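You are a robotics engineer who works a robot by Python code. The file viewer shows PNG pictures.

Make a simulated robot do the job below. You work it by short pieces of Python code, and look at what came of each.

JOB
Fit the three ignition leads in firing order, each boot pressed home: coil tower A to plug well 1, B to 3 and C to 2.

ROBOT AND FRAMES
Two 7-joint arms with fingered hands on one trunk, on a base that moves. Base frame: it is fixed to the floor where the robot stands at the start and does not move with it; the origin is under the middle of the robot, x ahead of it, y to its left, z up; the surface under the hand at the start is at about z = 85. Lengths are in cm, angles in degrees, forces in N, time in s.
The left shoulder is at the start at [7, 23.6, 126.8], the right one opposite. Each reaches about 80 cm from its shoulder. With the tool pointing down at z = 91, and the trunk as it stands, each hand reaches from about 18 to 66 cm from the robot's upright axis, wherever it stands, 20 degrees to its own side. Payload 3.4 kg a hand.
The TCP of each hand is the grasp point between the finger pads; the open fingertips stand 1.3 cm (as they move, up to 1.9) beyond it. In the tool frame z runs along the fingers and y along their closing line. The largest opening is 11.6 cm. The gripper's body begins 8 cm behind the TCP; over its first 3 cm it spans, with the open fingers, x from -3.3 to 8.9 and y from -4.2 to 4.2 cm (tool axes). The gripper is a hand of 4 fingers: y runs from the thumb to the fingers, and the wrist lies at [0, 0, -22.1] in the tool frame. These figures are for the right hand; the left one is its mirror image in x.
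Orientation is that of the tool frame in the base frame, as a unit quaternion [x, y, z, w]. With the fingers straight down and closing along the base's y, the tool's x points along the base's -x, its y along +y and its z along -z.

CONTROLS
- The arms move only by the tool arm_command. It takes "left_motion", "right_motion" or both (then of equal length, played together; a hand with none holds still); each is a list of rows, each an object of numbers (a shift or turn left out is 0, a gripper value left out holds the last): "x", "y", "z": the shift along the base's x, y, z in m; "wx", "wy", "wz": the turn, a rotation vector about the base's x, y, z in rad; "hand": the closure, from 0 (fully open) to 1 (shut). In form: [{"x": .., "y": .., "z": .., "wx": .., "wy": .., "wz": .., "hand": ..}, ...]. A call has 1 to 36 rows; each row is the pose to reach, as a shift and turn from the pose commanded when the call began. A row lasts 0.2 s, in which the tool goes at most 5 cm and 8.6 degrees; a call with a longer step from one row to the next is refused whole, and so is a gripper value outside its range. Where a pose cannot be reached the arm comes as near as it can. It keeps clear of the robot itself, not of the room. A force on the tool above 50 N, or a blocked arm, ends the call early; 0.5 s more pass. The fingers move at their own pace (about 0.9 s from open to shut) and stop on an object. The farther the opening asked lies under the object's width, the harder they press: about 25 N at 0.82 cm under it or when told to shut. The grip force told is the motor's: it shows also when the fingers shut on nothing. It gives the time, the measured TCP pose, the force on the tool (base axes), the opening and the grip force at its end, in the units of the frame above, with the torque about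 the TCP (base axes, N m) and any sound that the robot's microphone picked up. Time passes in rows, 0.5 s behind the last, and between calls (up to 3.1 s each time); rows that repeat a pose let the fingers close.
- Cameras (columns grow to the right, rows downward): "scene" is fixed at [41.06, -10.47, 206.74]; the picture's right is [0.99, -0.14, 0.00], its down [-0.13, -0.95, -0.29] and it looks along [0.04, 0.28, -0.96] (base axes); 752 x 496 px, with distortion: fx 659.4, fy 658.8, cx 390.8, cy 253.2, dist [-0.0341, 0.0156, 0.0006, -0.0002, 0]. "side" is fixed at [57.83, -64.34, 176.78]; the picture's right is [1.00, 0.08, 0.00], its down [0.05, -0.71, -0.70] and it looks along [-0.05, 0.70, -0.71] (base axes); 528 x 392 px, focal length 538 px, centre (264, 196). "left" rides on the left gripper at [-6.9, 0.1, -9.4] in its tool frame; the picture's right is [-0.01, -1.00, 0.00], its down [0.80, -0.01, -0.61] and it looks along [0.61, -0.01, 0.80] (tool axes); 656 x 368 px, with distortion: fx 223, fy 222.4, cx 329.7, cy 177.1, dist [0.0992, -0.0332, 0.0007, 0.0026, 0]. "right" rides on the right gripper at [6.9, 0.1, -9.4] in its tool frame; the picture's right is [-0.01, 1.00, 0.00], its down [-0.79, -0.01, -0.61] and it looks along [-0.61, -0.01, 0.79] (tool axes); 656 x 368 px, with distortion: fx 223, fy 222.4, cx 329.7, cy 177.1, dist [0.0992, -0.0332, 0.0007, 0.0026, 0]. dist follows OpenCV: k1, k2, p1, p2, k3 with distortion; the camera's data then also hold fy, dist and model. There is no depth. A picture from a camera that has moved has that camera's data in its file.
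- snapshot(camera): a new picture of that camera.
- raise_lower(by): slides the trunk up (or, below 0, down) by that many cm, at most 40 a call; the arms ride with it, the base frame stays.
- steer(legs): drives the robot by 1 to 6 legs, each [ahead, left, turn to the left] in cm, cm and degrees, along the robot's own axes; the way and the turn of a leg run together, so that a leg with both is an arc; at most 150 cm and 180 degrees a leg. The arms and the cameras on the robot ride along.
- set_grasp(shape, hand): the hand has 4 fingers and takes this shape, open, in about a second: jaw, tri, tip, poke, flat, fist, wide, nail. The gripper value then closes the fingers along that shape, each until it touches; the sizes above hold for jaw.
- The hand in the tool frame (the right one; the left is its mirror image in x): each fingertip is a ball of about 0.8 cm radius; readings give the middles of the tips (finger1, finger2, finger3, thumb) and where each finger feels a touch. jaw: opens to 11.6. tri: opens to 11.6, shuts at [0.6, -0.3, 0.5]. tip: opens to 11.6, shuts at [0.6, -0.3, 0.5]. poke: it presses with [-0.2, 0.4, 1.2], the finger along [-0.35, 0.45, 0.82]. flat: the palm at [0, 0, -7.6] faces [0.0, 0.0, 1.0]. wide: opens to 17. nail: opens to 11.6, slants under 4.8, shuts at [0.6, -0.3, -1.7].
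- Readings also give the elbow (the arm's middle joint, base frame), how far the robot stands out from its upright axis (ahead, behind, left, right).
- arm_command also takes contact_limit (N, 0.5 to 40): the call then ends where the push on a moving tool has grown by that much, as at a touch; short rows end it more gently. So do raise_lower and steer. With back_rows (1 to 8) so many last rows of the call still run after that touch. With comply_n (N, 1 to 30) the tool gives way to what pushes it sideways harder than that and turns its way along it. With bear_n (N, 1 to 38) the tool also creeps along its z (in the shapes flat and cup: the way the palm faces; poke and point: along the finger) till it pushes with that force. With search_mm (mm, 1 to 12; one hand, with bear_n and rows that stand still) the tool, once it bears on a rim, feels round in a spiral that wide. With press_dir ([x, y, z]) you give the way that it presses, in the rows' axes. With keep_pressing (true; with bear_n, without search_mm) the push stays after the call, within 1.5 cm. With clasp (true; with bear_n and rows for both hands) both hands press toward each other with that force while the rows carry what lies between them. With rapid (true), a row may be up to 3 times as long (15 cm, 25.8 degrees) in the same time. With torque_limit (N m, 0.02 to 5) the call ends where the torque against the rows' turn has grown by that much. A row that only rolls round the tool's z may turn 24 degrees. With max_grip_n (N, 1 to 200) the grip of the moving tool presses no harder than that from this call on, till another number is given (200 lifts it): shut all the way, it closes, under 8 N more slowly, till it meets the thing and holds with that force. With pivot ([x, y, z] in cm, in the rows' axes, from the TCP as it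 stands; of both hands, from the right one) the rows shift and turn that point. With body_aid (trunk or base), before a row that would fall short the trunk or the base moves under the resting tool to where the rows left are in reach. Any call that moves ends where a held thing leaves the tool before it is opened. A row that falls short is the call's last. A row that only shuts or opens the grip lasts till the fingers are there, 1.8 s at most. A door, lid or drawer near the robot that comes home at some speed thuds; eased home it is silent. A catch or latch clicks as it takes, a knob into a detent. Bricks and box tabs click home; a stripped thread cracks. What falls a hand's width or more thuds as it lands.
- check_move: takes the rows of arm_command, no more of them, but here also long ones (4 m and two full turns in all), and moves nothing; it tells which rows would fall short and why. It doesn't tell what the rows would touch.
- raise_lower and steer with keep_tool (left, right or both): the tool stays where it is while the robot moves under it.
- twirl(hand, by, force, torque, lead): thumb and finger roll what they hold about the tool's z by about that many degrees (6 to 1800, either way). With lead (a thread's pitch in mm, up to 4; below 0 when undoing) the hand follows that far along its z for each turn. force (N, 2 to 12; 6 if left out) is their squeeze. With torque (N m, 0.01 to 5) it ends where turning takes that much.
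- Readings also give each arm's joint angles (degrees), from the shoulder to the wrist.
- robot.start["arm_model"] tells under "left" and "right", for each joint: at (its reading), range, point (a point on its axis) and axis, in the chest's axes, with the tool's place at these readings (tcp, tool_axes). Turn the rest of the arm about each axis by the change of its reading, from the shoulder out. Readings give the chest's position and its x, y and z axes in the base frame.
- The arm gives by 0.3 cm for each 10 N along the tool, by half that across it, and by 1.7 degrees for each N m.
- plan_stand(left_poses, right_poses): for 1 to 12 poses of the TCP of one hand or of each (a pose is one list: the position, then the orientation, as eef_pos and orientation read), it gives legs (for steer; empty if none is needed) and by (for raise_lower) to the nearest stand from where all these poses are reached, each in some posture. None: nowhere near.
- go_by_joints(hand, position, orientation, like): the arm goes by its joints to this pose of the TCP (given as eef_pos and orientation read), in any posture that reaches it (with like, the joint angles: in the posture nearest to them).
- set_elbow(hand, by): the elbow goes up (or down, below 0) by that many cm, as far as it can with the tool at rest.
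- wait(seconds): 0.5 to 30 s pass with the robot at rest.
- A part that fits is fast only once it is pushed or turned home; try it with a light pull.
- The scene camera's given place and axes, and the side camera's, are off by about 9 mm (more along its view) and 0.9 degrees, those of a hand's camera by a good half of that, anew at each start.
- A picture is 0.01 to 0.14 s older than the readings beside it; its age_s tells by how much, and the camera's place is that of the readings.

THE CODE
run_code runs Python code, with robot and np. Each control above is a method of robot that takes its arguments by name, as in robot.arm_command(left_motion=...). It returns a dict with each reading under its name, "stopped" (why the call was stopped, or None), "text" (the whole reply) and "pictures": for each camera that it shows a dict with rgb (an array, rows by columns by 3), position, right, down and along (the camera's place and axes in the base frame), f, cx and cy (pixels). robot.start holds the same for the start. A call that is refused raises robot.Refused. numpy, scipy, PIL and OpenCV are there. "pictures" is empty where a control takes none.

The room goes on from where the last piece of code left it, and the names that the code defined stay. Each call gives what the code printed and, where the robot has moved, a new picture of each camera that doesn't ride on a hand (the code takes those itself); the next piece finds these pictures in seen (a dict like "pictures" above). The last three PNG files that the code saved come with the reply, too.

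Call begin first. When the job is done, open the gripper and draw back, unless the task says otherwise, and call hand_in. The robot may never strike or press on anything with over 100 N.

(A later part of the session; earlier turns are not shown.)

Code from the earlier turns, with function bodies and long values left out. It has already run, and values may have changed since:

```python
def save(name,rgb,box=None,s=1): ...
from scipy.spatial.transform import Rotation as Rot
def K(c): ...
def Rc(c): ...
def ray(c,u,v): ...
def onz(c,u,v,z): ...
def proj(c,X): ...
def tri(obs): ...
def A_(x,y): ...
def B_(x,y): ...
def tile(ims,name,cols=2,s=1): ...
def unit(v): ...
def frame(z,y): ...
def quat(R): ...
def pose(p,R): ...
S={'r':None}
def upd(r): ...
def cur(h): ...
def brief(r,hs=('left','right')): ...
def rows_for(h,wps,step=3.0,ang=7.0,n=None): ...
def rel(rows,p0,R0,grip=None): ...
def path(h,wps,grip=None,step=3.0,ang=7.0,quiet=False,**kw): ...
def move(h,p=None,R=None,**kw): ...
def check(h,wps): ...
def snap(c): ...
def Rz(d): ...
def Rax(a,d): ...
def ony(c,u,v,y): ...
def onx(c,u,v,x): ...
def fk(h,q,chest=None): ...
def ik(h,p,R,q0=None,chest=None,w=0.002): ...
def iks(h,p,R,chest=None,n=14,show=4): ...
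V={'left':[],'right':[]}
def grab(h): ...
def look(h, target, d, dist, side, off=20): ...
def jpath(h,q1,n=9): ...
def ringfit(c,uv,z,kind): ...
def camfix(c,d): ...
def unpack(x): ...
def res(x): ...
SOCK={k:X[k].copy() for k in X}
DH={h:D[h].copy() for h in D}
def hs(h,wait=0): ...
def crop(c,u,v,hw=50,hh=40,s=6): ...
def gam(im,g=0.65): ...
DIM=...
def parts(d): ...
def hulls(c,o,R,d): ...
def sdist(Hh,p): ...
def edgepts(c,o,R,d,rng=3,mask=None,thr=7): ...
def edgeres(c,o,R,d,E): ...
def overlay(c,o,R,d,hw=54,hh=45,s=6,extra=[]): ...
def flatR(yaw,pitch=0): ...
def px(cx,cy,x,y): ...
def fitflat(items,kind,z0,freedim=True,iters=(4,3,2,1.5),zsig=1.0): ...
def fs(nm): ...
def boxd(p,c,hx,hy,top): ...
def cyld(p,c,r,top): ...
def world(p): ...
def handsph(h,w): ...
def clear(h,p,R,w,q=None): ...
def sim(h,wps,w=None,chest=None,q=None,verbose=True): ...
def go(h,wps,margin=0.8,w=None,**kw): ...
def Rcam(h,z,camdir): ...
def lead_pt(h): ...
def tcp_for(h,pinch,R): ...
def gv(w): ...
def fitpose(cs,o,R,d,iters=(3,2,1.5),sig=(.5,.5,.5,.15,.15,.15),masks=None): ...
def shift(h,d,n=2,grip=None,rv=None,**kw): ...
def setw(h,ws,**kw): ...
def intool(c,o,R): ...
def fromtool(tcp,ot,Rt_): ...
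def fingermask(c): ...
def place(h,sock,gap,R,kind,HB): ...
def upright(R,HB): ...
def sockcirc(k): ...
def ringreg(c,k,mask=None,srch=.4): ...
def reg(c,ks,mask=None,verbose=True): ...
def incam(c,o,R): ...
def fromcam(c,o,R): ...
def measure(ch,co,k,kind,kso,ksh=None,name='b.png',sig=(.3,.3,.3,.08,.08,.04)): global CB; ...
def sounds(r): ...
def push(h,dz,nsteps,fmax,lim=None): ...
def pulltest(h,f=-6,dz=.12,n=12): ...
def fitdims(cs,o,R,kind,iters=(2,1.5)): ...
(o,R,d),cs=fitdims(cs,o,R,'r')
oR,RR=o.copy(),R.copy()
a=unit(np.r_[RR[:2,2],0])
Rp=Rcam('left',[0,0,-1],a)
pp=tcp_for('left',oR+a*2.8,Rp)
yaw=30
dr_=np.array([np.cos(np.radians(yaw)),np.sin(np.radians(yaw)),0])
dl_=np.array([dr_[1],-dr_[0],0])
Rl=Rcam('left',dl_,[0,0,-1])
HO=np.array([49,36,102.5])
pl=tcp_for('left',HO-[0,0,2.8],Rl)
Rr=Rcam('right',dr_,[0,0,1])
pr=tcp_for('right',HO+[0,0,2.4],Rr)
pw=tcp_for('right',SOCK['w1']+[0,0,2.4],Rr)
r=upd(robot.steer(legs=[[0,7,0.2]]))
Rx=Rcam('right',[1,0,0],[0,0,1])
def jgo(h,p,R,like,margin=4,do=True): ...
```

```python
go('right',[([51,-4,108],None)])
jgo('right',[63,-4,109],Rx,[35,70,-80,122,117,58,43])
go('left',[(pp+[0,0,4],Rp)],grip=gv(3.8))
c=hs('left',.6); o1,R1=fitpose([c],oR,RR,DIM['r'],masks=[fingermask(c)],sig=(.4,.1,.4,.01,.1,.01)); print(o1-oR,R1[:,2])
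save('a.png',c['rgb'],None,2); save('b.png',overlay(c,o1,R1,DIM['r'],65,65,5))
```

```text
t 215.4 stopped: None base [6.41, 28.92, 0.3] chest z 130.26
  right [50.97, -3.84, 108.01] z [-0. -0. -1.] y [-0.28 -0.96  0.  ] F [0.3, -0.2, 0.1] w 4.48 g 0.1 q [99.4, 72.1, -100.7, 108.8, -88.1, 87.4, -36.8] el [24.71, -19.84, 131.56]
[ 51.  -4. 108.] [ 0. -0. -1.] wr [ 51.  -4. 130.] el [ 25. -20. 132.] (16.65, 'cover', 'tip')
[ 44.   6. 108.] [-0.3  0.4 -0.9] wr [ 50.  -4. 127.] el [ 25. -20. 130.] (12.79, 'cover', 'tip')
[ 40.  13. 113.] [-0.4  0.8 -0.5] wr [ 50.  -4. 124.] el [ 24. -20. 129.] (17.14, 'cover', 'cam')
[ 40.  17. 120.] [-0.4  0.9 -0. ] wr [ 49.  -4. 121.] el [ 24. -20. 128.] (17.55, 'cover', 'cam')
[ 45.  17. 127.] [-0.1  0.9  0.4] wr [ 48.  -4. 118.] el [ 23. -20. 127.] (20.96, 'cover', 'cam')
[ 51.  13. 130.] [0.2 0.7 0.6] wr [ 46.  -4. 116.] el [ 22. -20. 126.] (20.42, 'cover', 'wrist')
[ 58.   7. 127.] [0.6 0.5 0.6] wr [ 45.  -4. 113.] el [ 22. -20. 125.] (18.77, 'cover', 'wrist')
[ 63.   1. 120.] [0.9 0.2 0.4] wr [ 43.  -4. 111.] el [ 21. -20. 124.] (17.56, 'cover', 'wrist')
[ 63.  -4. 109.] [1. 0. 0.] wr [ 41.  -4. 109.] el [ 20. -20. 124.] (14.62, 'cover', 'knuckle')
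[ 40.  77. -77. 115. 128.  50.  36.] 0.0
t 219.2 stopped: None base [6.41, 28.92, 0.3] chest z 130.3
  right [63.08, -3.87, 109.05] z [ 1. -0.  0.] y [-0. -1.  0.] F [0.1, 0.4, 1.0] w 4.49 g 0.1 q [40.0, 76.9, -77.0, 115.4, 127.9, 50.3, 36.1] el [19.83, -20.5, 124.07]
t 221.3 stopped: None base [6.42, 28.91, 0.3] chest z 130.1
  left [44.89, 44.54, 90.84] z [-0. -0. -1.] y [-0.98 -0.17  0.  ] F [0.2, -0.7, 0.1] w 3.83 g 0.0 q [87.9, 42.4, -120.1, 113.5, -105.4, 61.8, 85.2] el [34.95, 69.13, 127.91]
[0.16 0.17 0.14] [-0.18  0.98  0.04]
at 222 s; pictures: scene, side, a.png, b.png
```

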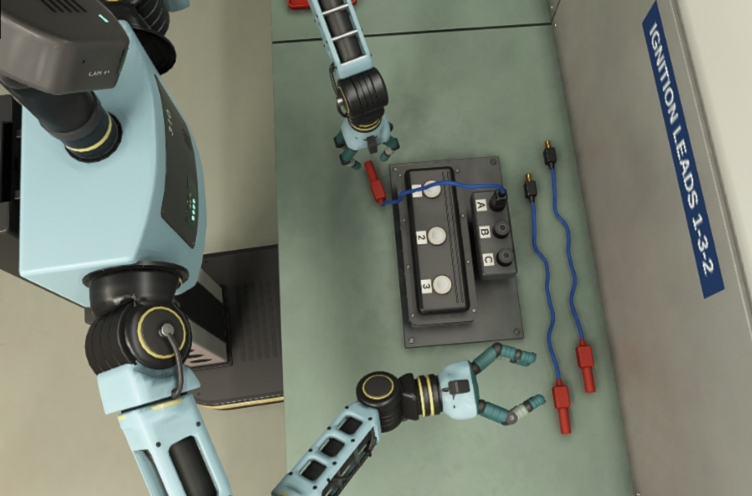

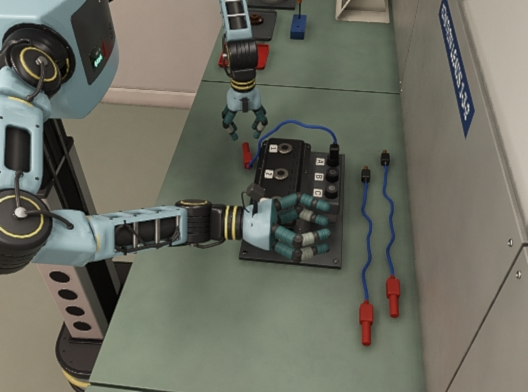

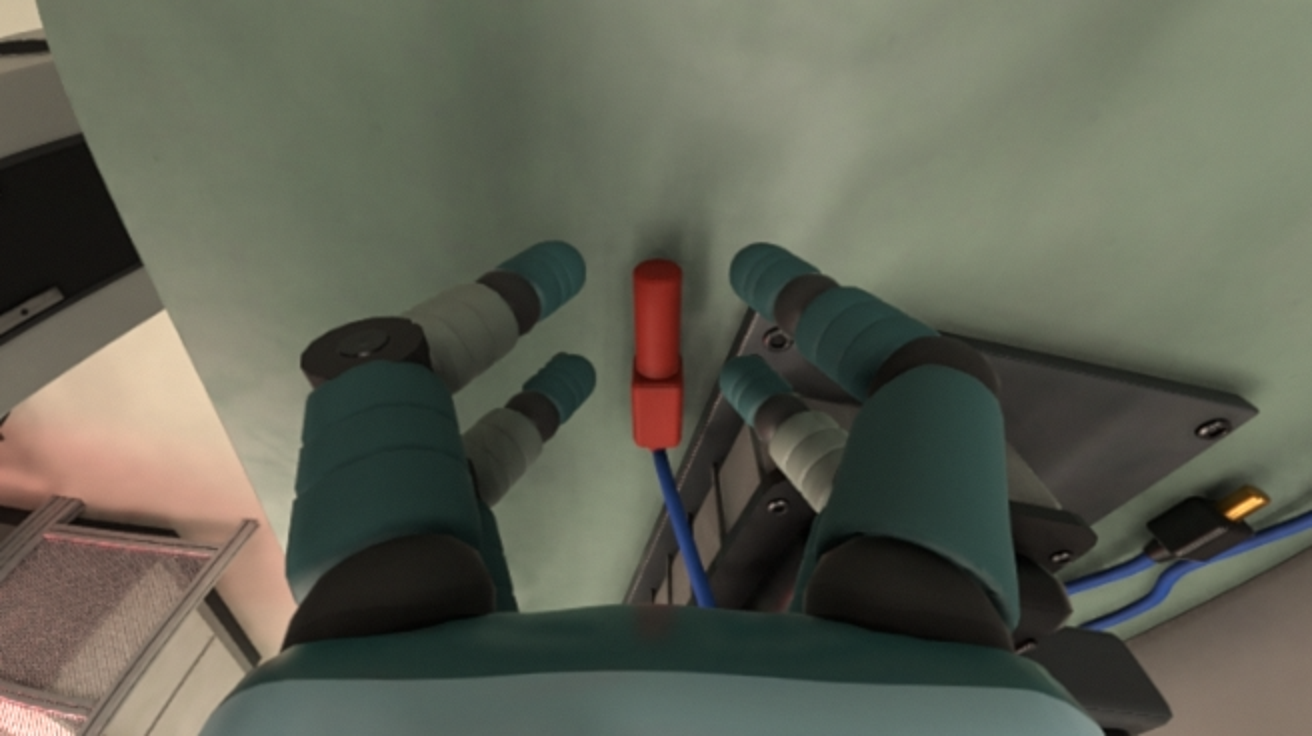

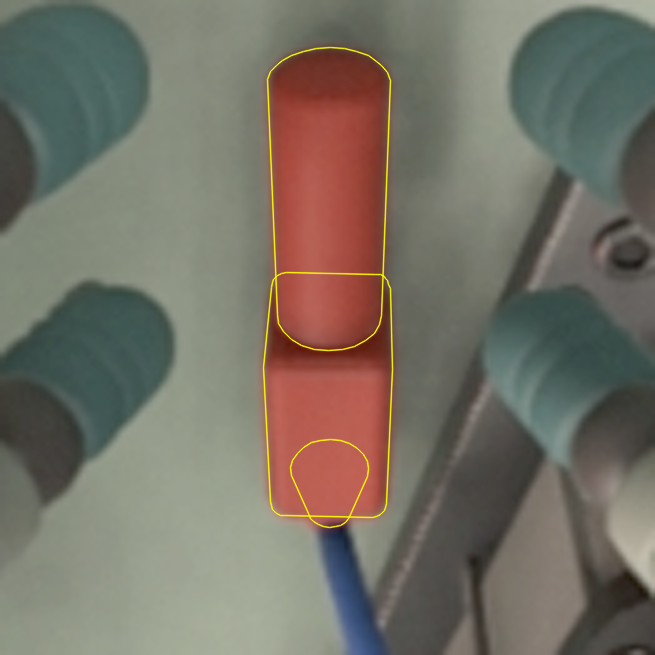

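```python
def touchdown(h,fast,maxd=2.0):
    if fast>0: shift(h,[0,0,-fast],n=max(2,int(fast/.7)),contact_limit=4)
    r=shift(h,[0,0,-maxd],n=int(maxd/.12),contact_limit=2.5); brief(r,[h]); return r
r=touchdown('left',3.6)
if r['stopped'] and cur('left')[0][2]<86.55:
    shift('left',[0,0,.4])
    r=setw('left',[3.2,2.6,2.1,1.7,1.3,.8,.8,.8])
    c0=hs('left')
    r=shift('left',[-.5,0,3],n=5); brief(r,['left'])
    c1=hs('left',.5)
    tile([gam(crop(c0,329,200,110,90,3)),gam(crop(c1,329,200,110,90,3))],'a.png')
```

```text
t 226.2 stopped: stopped in row 9 (left hand): the force on the tool changed by as much as was asked; the commanded pose now lies on the row's line, as far along as the tool got base [6.41, 28.92, 0.3] chest z 130.1
  left [44.83, 44.42, 86.44] z [ 0. -0. -1.] y [-0.98 -0.17  0.  ] F [-0.7, 1.0, 1.8] w 3.84 g 0.1 q [82.0, 39.4, -121.4, 107.6, -109.6, 57.7, 85.5] el [35.27, 68.3, 125.49]
  >> left_touch: [[-2.1, 2.83, 1.38], -, [1.72, -3.0, 1.43], -]
t 234.2 stopped: None base [6.41, 28.92, 0.3] chest z 130.1
  left [44.87, 44.44, 86.76] z [-0. -0. -1.] y [-0.98 -0.17  0.  ] F [0.01, 0.28, 0.21] w 1.54 g 21.7 q [82.5, 39.6, -121.1, 108.0, -109.1, 58.2, 85.3] el [35.6, 68.09, 125.57]
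  >> left_touch: [-, [1.85, 0.89, 0.41], [1.92, -0.79, 0.41], -]
  tips [[-1.84, 0.19, -0.16], [1.89, 1.41, 0.34], [1.93, -1.31, 0.22], [-1.88, -0.86, 0.03]]
t 235.8 stopped: None base [6.41, 28.92, 0.3] chest z 130.1
  left [44.14, 44.47, 89.65] z [-0. -0. -1.] y [-0.98 -0.17  0.  ] F [-0.4, 0.4, 0.1] w 1.54 g 22.3 q [85.6, 42.3, -119.8, 113.3, -107.7, 61.5, 86.1] el [34.9, 69.59, 127.26]
  >> left_touch: [-, [1.77, 0.95, 0.39], [1.77, -0.78, 0.36], -]
at 236 s; pictures: scene, side, a.png
```

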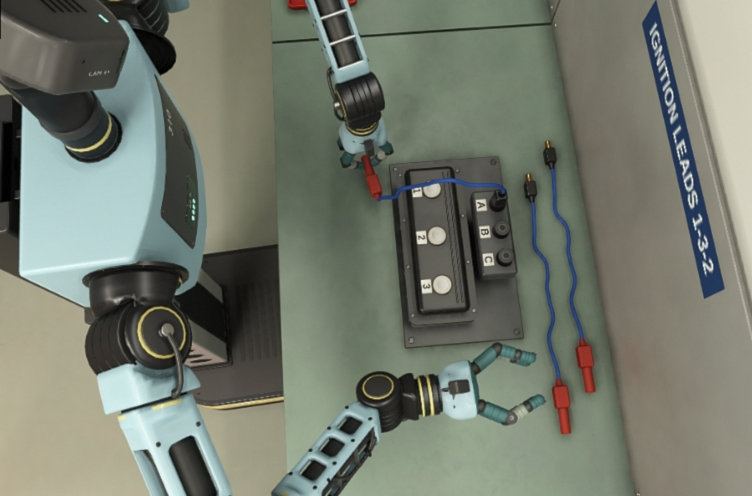

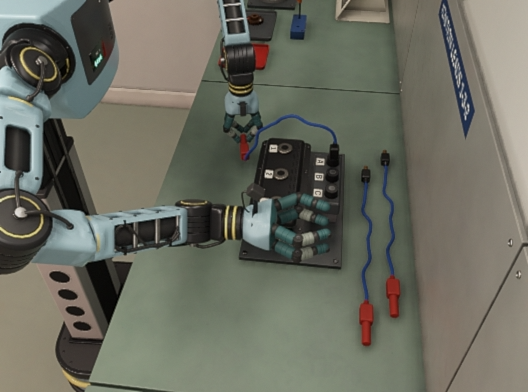

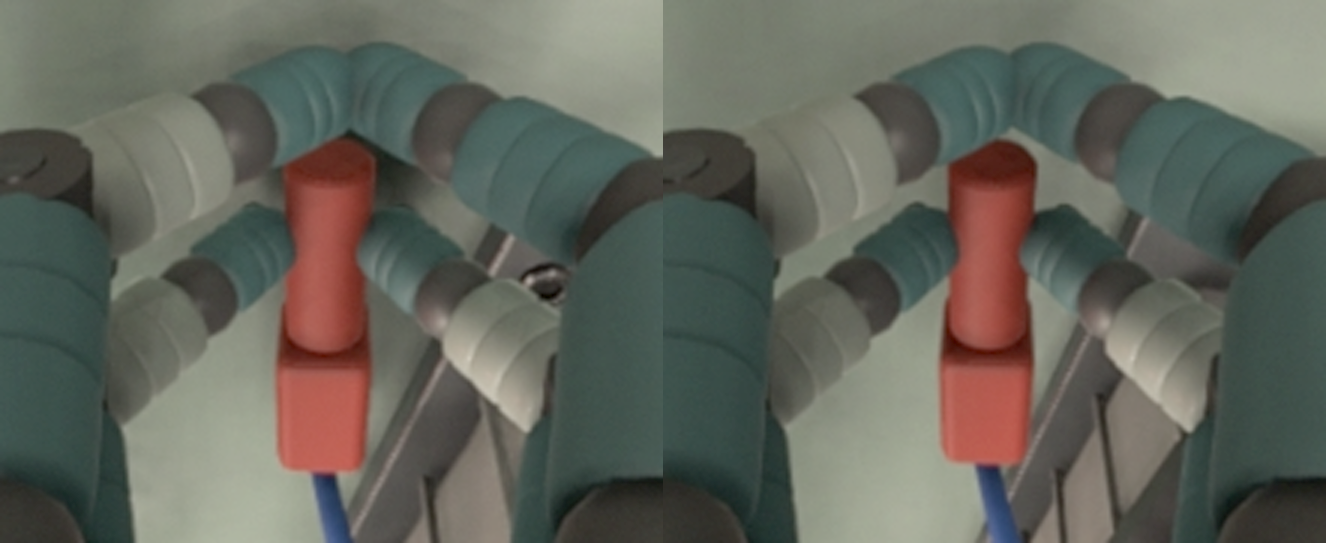

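```python
HO=np.array([48,37,103.5]); pl=tcp_for('left',HO-[0,0,2.8],Rl)
p,R=cur('left')
wp=[(p+[0,-1,8.5],None),(pl+[-1.5,1,0],Rl),(pl,Rl)]
sim('left',wp)
go('left',wp,step=2,ang=5)
c=hs('left',.6); save('a.png',c['rgb'],None,2)
```

```text
[44.2 43.5 98.2] q [  95.   46. -114.  121.  -98.   70.   86.] err 0.0 clear (3.83, 'flange', 'tip')
   [46.3 38.4 98.8] q [-16.  45. -24. 108. -30.  33. -32.] err 0.01 clear (3.25, 'cover', 'tip')
   [47.8 37.4 98.8] q [-12.  43. -27. 106. -32.  32. -31.] err 0.0 clear (2.1, 'cover', 'tip')
t 244.6 stopped: None base [6.41, 28.92, 0.3] chest z 130.3
  left [47.91, 37.39, 98.83] z [ 0.5  -0.87  0.  ] y [-0.87 -0.5   0.  ] F [-0.5, 1.0, 0.7] w 1.49 g 21.7 q [-5.1, 49.8, -37.3, 106.1, -14.3, 29.0, -43.6] el [13.59, 72.35, 111.46]
  >> left_touch: [-, [1.95, 0.91, 0.48], [1.94, -0.84, 0.35], -]
at 245 s; pictures: scene, side, a.png
```

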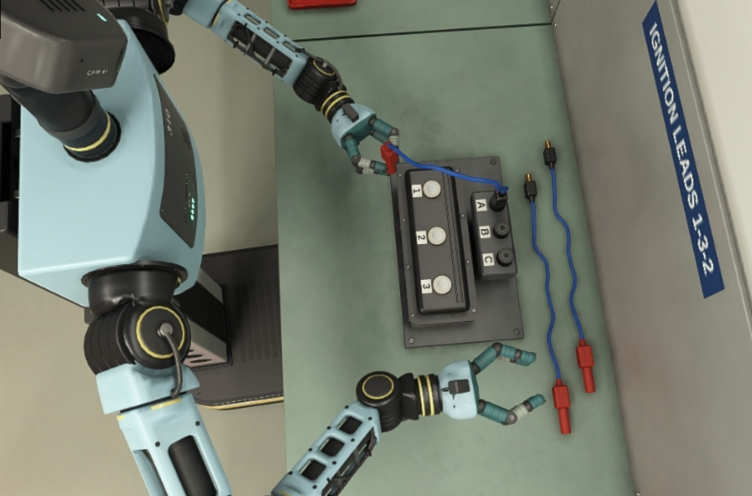

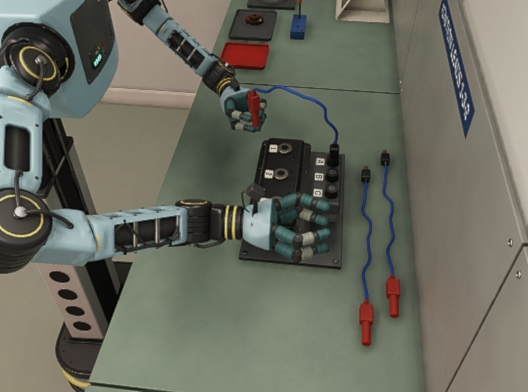

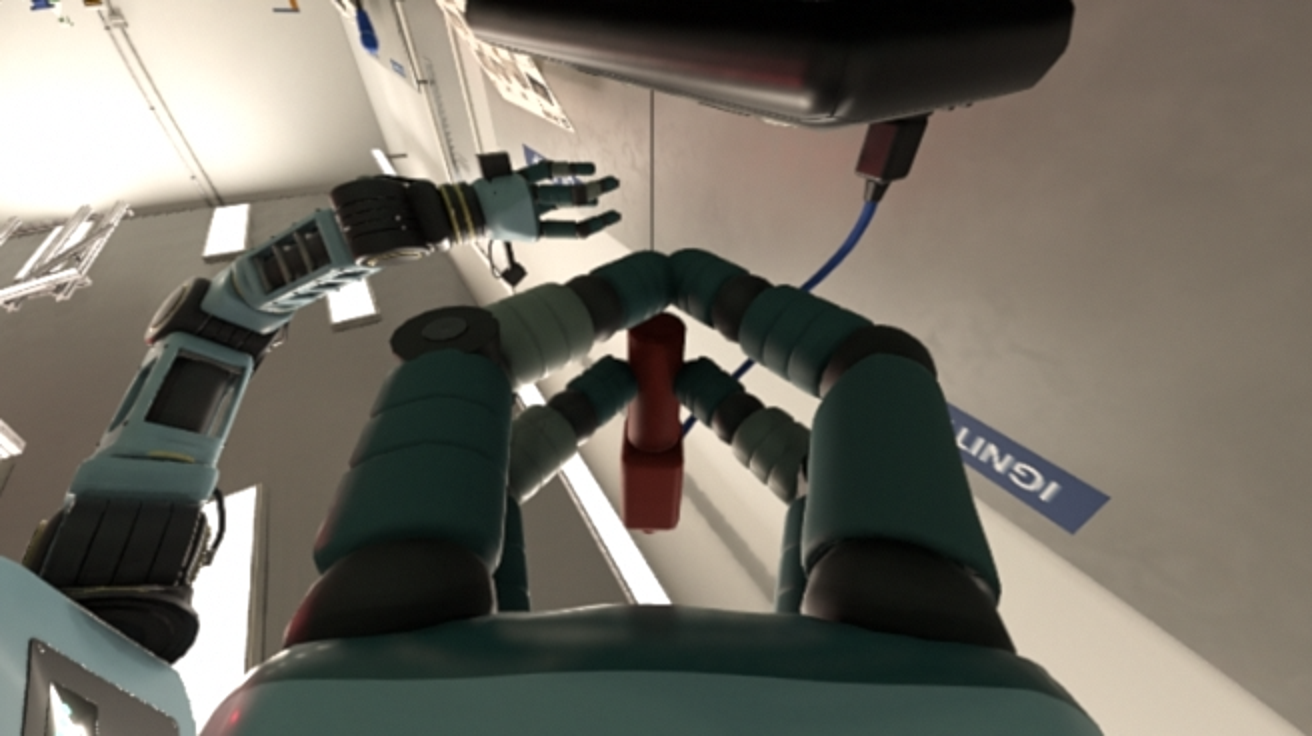

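```python
o0=fromtool(c0['tcp'],np.array([1.9+2.8,0,.4]),frame([-1,0,0],[0,0,1]))
o,R=fitpose([c1],*fromtool(c1['tcp'],np.array([1.9+2.8,0,.4]),frame([-1,0,0],[0,0,1])),DIM['r'],iters=(5,3,2,1.5),masks=[fingermask(c1)]); CBl=incam(c1,o,R); print(intool(c1,o,R))
o,R=fitpose([c],*fromcam(c,*CBl),DIM['r'],iters=(4,3,2,1.5),masks=[fingermask(c)]); print(o,R)
pr=tcp_for('right',o-R[:,2]*2.4,Rr)
wp=[([52,14,109],Rr),(pr-dr_*7+[0,-4,0],Rr),(pr-dr_*7,Rr)]
sim('right',wp)
go('right',wp)
cr=hs('right',.6); cl=hs('left')
o,R=fitpose([cl,cr],o,R,DIM['r'],iters=(5,3,2,1.5),masks=[fingermask(cl),fingermask(cr)]); print(o,R)
save('a.png',cr['rgb'],None,2); tile([overlay(x,o,R,DIM['r'],65,65,5) for x in (cl,cr)],'b.png')
```

```text
(array([ 4.44, -0.01,  0.64]), array([[ 0.02,  0.  , -1.  ],
       [-1.  , -0.01, -0.02],
       [-0.01,  1.  ,  0.  ]]))
[ 48.35  36.24 103.52] [[ 0.89  0.46  0.05]
 [ 0.46 -0.89 -0.04]
 [ 0.03  0.06 -1.  ]]
   [ 52.  14. 109.] q [ 36.  77. -83. 132. 107.  41.  38.] err 0.0 clear (11.35, 'cover', 'knuckle')
   [ 41.8  28.6 107.8] q [ 25.  48. -93. 136. 112.  61.   2.] err 0.0 clear (11.06, 'cover', 'knuckle')
   [ 41.8  32.6 107.8] q [ 25.  38. -92. 131. 115.  63.  -3.] err 0.0 clear (12.48, 'cover', 'tip')
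t 251.8 stopped: None base [6.41, 28.92, 0.3] chest z 130.18
  right [41.85, 32.53, 107.77] z [ 0.87  0.5  -0.  ] y [ 0.5  -0.87  0.  ] F [1.0, -0.5, 0.5] w 4.49 g 0.0 q [24.5, 37.9, -91.8, 132.2, 115.2, 63.5, -3.9] el [23.13, -8.83, 108.87]
  >> left_touch: [-, [1.86, 0.93, 0.53], [1.95, -0.78, 0.43], -]
[ 48.28  36.77 103.31] [[ 0.87  0.49  0.05]
 [ 0.49 -0.87 -0.04]
 [ 0.02  0.06 -1.  ]]
at 252 s; pictures: scene, side, a.png, b.png
```

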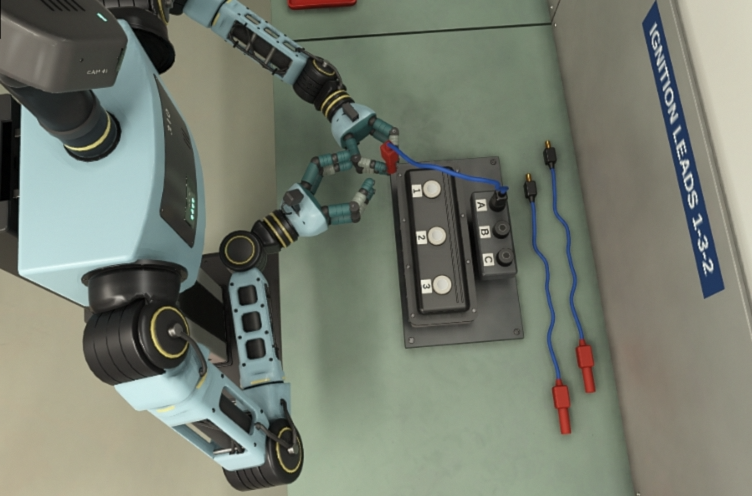

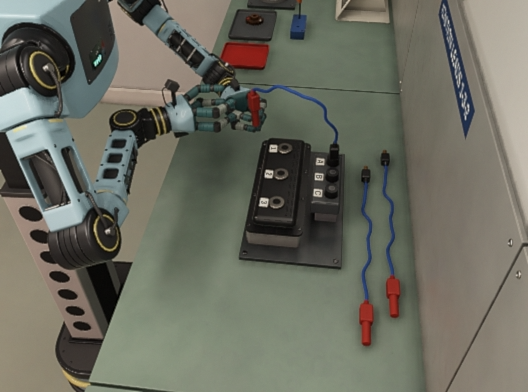

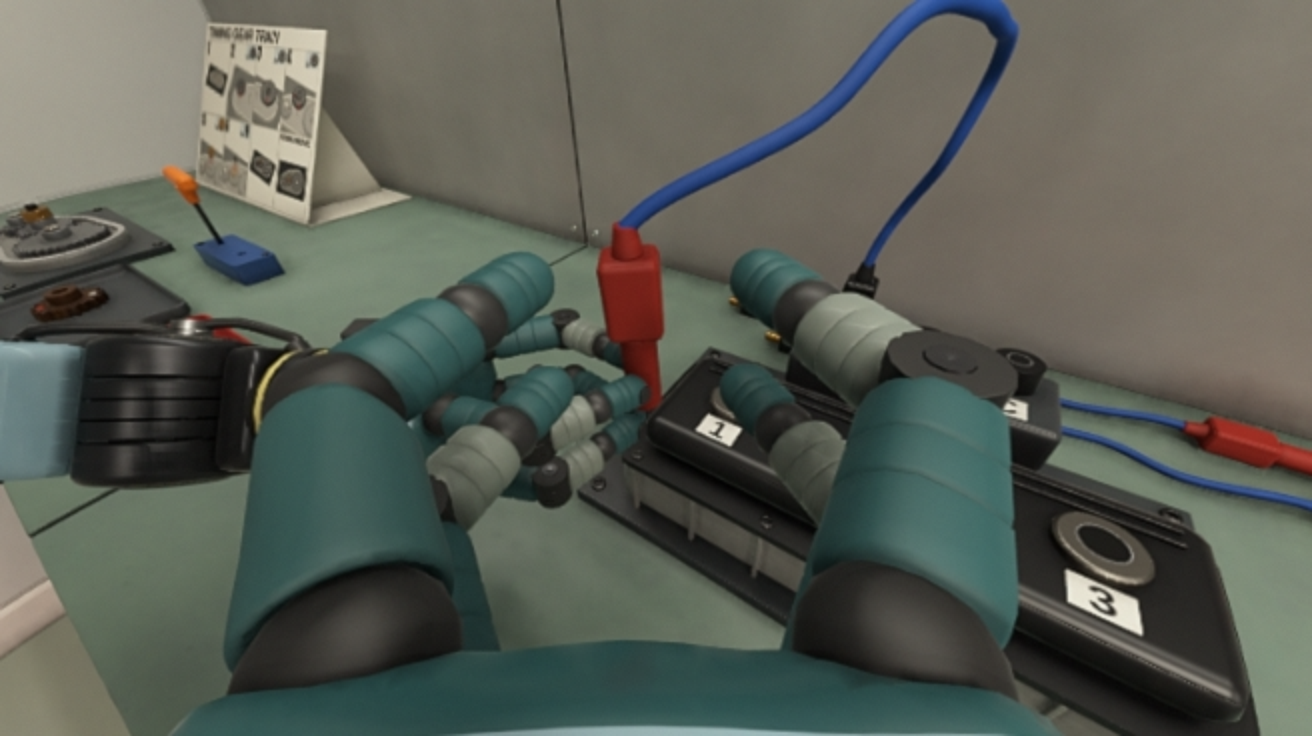

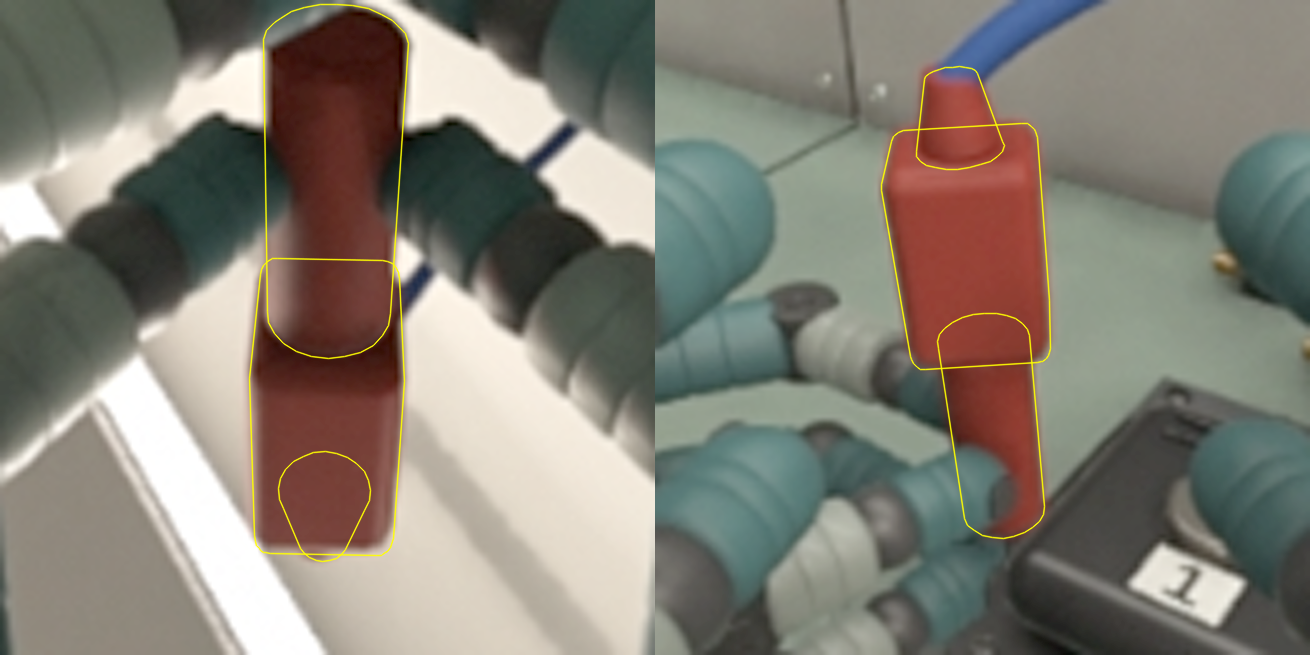

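```python
Rr2=Rcam('right',R[:,0],-R[:,2]); pr=tcp_for('right',o-R[:,2]*2.4,Rr2)
go('right',[(pr-Rr2[:,2]*3,Rr2)],step=1.5)
def seeboot(h,o,R,kind,iters=(5,3,2,1.5),sig=(.4,.4,.4,.04,.04,.04)):
    c=hs(h,.5); o,R=fitpose([c],o,R,DIM[kind],iters=iters,masks=[fingermask(c)],sig=sig); return c,o,R
CT={}
for h in ('left','right'):
    m=1 if h=='right' else -1
    cs_=V[h]; Ms=[(v['tcp'][1].T@(camfix(v,DH[h])['position']-v['tcp'][0]), v['tcp'][1].T@Rc(camfix(v,DH[h])).T) for v in cs_]
    nominal=np.array([6.9*m,.1,-9.4]); Rm_=Rot.from_matrix([x[1] for x in Ms]).mean().as_matrix()
    CT[h]=(nominal+Rm_@DH[h][:3],Rm_); print(h,CT[h][0],np.mean([x[0] for x in Ms],0))
def tcpcam(h,c):
    Rt=Rc(c).T@CT[h][1].T; return c['position']-Rt@CT[h][0],Rt
def intool2(h,c,o,R): p,Rt=tcpcam(h,c); return Rt.T@(o-p),Rt.T@R
cr,o,R=seeboot('right',o,R,'r'); t=intool2('right',cr,o,R); print('pinch point in tool',t[0]-t[1][:,2]*2.4,t[1])
d=tcpcam('right',cr)[1]@(t[0]-t[1][:,2]*2.4-lead_pt('right')); print(d)
r=shift('right',d,n=6,contact_limit=3); brief(r)
cr,o,R=seeboot('right',o,R,'r'); t=intool2('right',cr,o,R); print('pinch point in tool',t[0]-t[1][:,2]*2.4,t[1])
save('a.png',cr['rgb'],None,2); save('b.png',overlay(cr,o,R,DIM['r'],65,65,5))
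```

```text
t 255.5 stopped: None base [6.41, 28.92, 0.3] chest z 130.18
  right [45.1, 35.28, 107.51] z [0.87 0.5  0.02] y [ 0.49 -0.87  0.06] F [-0.1, -0.1, -0.9] w 4.49 g 0.0 q [27.3, 31.1, -89.2, 124.2, 117.8, 61.2, -6.0] el [24.93, -6.05, 107.89]
  >> left_touch: [-, [1.88, 0.87, 0.53], [1.93, -0.73, 0.48], -]
left [-7.12 -0.08 -9.81] [-7.09 -0.11 -9.8 ]
right [ 7.01  0.42 -9.5 ] [ 7.07  0.36 -9.58]
pinch point in tool [-1.86  0.05  3.46] [[-0.02  0.01 -1.  ]
 [-0.    1.    0.01]
 [ 1.    0.01 -0.02]]
[2.64 1.46 0.11]
t 258.4 stopped: None base [6.41, 28.92, 0.3] chest z 130.21
  left [47.94, 37.51, 98.9] z [ 0.5  -0.87  0.  ] y [-0.87 -0.5   0.  ] F [-1.1, 0.5, -0.8] w 1.49 g 21.8 q [-5.0, 50.0, -37.3, 106.4, -14.3, 28.7, -43.4] el [13.67, 72.73, 111.09]
  right [47.71, 36.83, 107.69] z [0.87 0.5  0.02] y [ 0.5  -0.87  0.06] F [0.7, 0.3, -0.2] w 4.49 g 0.2 q [30.3, 27.8, -87.5, 119.9, 121.7, 59.6, -5.9] el [26.73, -4.52, 108.15]
  >> left_touch: [-, [1.87, 0.89, 0.49], [1.84, -0.75, 0.5], -]
pinch point in tool [-1.94  0.04  0.49] [[-0.02  0.   -1.  ]
 [-0.02  1.    0.  ]
 [ 1.    0.02 -0.02]]
at 259 s; pictures: scene, side, a.png, b.png
```

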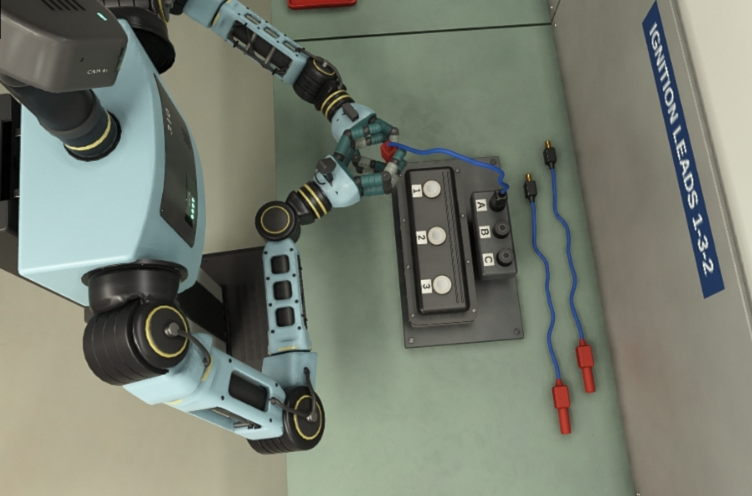

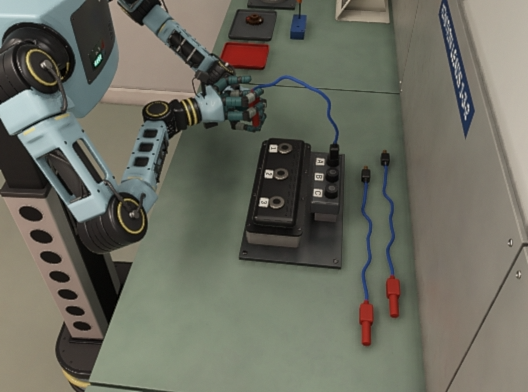

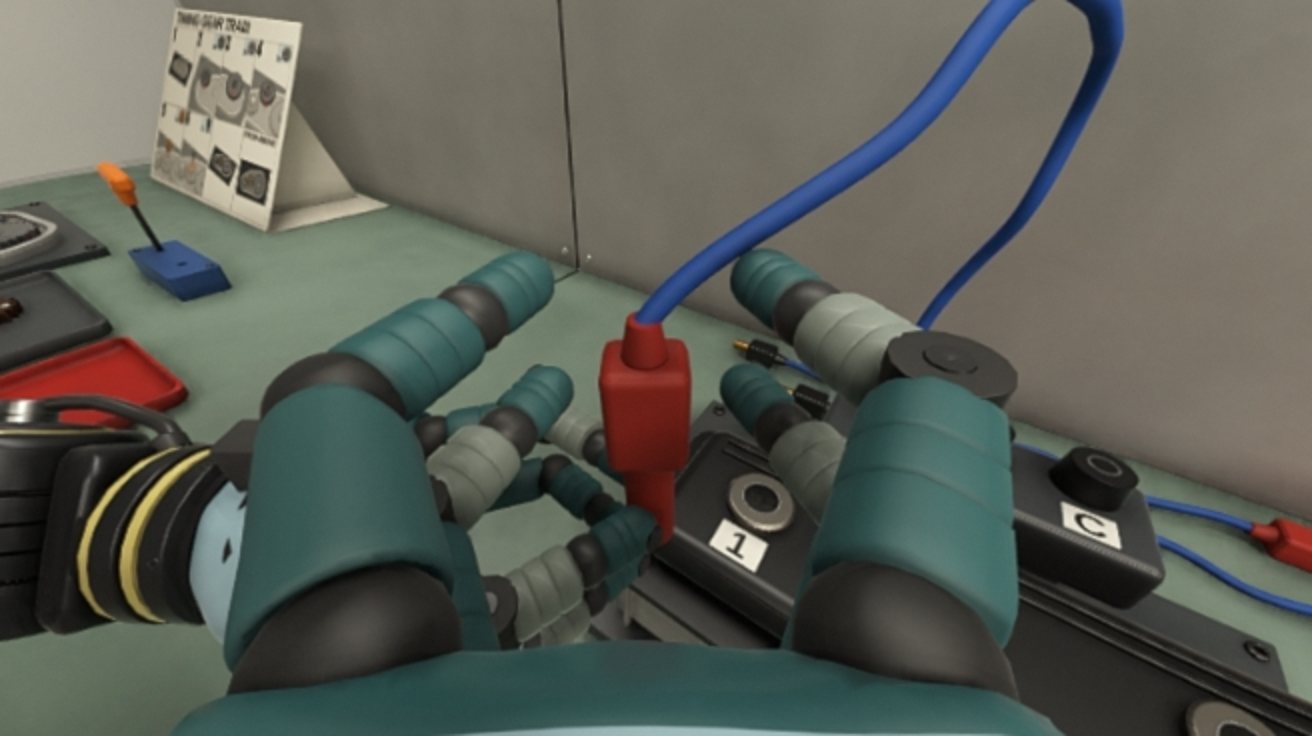

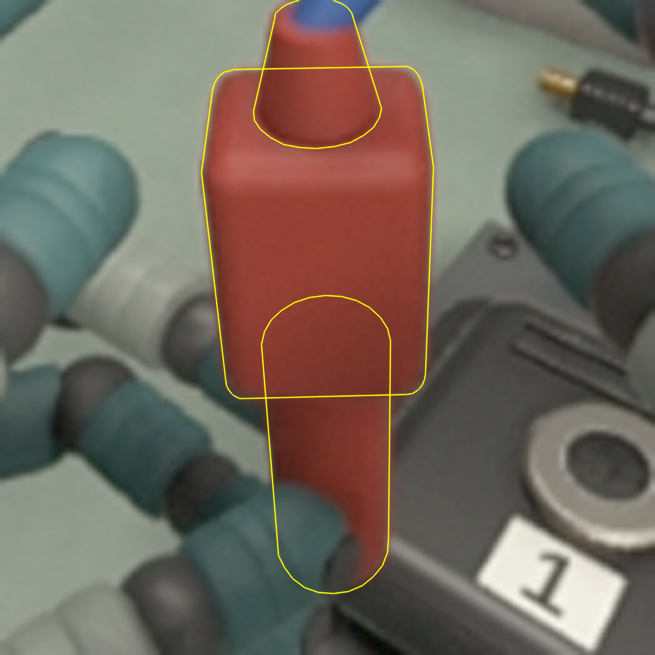

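```python
r=setw('right',[3.8,3.2,2.7,2.3,1.8,1.25,1.25,1.25])
print([l for l in r['text'].split('\n') if 'touch' in l], r['left_force'])
if r['right_finger_force']>15 and 1.9<r['right_width']<2.7:
    r=setw('left',[1.4,2,3,4,4])
    r=shift('left',-cur('left')[1][:,2]*9,n=8,contact_limit=4); brief(r)
    cr,o,R=seeboot('right',o,R,'r'); t=intool2('right',cr,o,R); print('pinch point in tool',t[0]-t[1][:,2]*2.4,t[1]); HB=t; CB=incam(cr,o,R)
    save('a.png',cr['rgb'],None,2); save('b.png',overlay(cr,o,R,DIM['r'],65,65,5))
```

```text
t 264.6 stopped: None base [6.41, 28.92, 0.3] chest z 130.21
  right [47.68, 36.79, 107.68] z [0.87 0.49 0.02] y [ 0.49 -0.87  0.06] F [-0.43, -0.1, -0.4] w 1.41 g 0.1 q [30.3, 27.8, -87.5, 119.9, 121.7, 59.6, -5.9] el [26.73, -4.52, 108.15]
  >> left_touch: [-, [1.87, 0.92, 0.51], [1.97, -0.88, 0.45], -]
  >> right_touch: [-, [-1.73, 1.59, 0.52], [-1.88, -1.08, 0.65], -]
  tips [[1.86, 1.0, 0.28], [-1.87, 2.0, 0.58], [-1.89, -1.83, 0.61], [1.89, -1.46, 0.36]]
['left_touch: [-, [1.87, 0.92, 0.51], [1.97, -0.88, 0.45], -]', 'right_touch: [-, [-1.73, 1.59, 0.52], [-1.88, -1.08, 0.65], -]'] [-0.2, 1.5, -0.6]
at 265 s; pictures: scene, side
```

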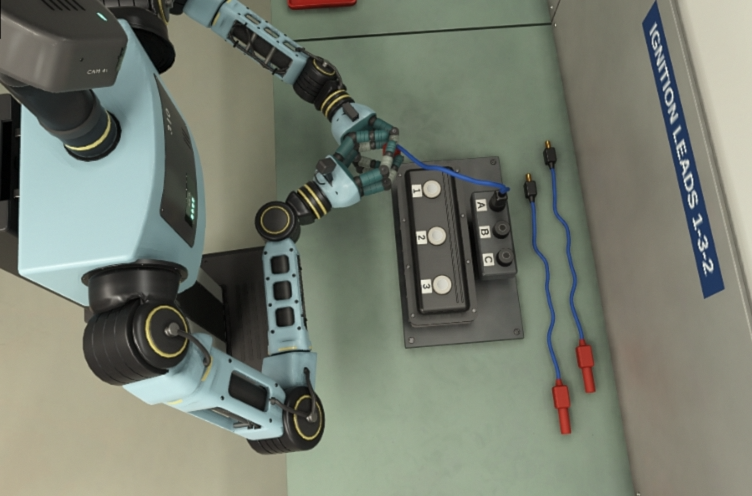

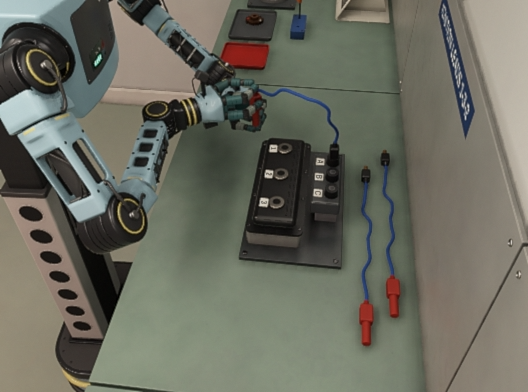

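```python
ca=hs('right')
r=setw('right',[.8,.4,.4,.4,.4])
print([l for l in r['text'].split('\n') if 'touch' in l], r['left_force'])
cb=hs('right')
tile([gam(crop(x,325,190,110,90,3)) for x in (ca,cb)],'a.png')
```

```text
t 273.2 stopped: None base [6.41, 28.92, 0.3] chest z 130.21
  right [47.7, 36.8, 107.7] z [0.87 0.5  0.02] y [ 0.49 -0.87  0.06] F [-0.74, -0.64, 0.68] w 1.1 g 22.3 q [30.3, 27.8, -87.5, 119.9, 121.7, 59.6, -6.0] el [26.73, -4.52, 108.15]
  >> left_touch: [-, [1.9, 0.77, 0.45], [1.88, -0.74, 0.48], -]
  >> right_touch: [-, [-1.84, 1.14, 0.43], [-1.77, -1.41, 0.48], -]
  tips [[1.91, 0.51, 0.11], [-1.85, 1.63, 0.41], [-1.89, -1.83, 0.61], [1.86, -0.49, 0.2]]
['left_touch: [-, [1.9, 0.77, 0.45], [1.88, -0.74, 0.48], -]', 'right_touch: [-, [-1.84, 1.14, 0.43], [-1.77, -1.41, 0.48], -]'] [0.6, 1.0, -0.9]
at 273 s; pictures: scene, side, a.png
```

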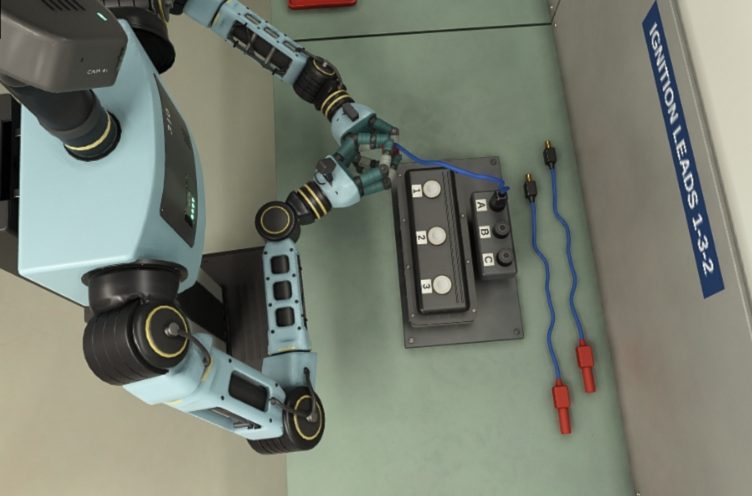

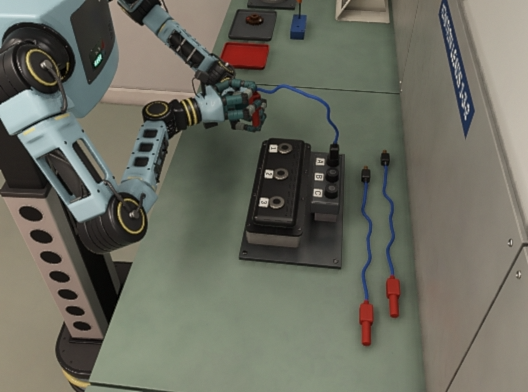

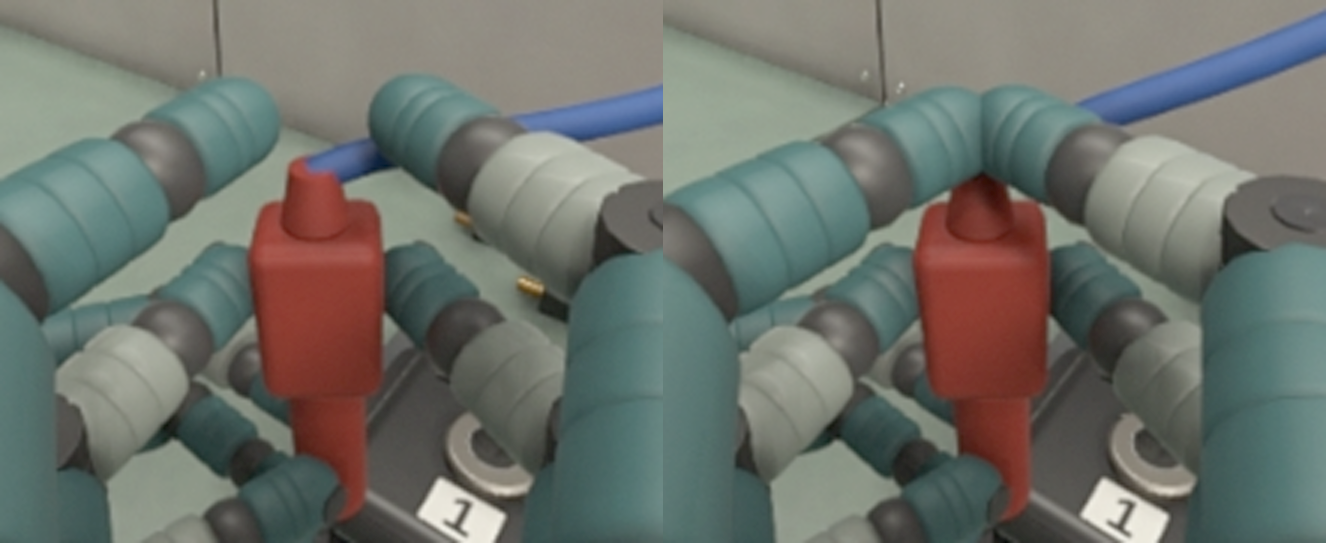

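```python
r=setw('left',[1.4,2,3,4,4])
r=shift('left',-cur('left')[1][:,2]*9,n=8,contact_limit=4); brief(r)
cr,o,R=seeboot('right',o,R,'r'); t=intool2('right',cr,o,R); print('pinch point in tool',t[0]-t[1][:,2]*2.4,t[1]); HB=t; CB=incam(cr,o,R)
save('a.png',cr['rgb'],None,2); save('b.png',overlay(cr,o,R,DIM['r'],65,65,5))
```

```text
t 277.9 stopped: None base [6.41, 28.92, 0.3] chest z 130.21
  left [47.93, 37.19, 98.83] z [ 0.5  -0.87 -0.  ] y [-0.87 -0.5   0.  ] F [-0.02, 0.1, -0.32] w 3.86 g 0.0 q [-5.0, 49.9, -37.4, 106.4, -14.4, 28.5, -43.4] el [14.02, 72.6, 111.16]
  >> right_touch: [-, [-1.98, 1.17, 0.6], [-1.82, -1.41, 0.51], -]
  tips [[-1.9, 2.75, 0.51], [1.9, 2.81, 0.53], [1.87, -2.69, 0.48], [-1.96, -2.76, 0.5]]
t 282.0 stopped: None base [6.41, 28.92, 0.3] chest z 130.11
  left [43.38, 45.11, 98.92] z [ 0.5  -0.87  0.  ] y [-0.87 -0.5   0.  ] F [-0.6, -0.3, -1.2] w 3.86 g 0.1 q [-24.3, 60.3, -22.1, 109.1, -5.8, 40.1, -50.0] el [9.66, 76.0, 116.02]
  right [47.7, 36.85, 107.68] z [0.87 0.5  0.02] y [ 0.5  -0.87  0.06] F [0.0, 0.0, 0.4] w 1.1 g 22.4 q [30.3, 27.8, -87.5, 119.9, 121.7, 59.6, -5.9] el [26.73, -4.52, 108.15]
  >> right_touch: [-, [-1.9, 1.19, 0.55], [-1.89, -1.42, 0.53], -]
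pinch point in tool [-1.95 -0.02  0.78] [[-0.07  0.01 -1.  ]
 [ 0.01  1.    0.01]
 [ 1.   -0.01 -0.07]]
at 283 s; pictures: scene, side, a.png, b.png
```

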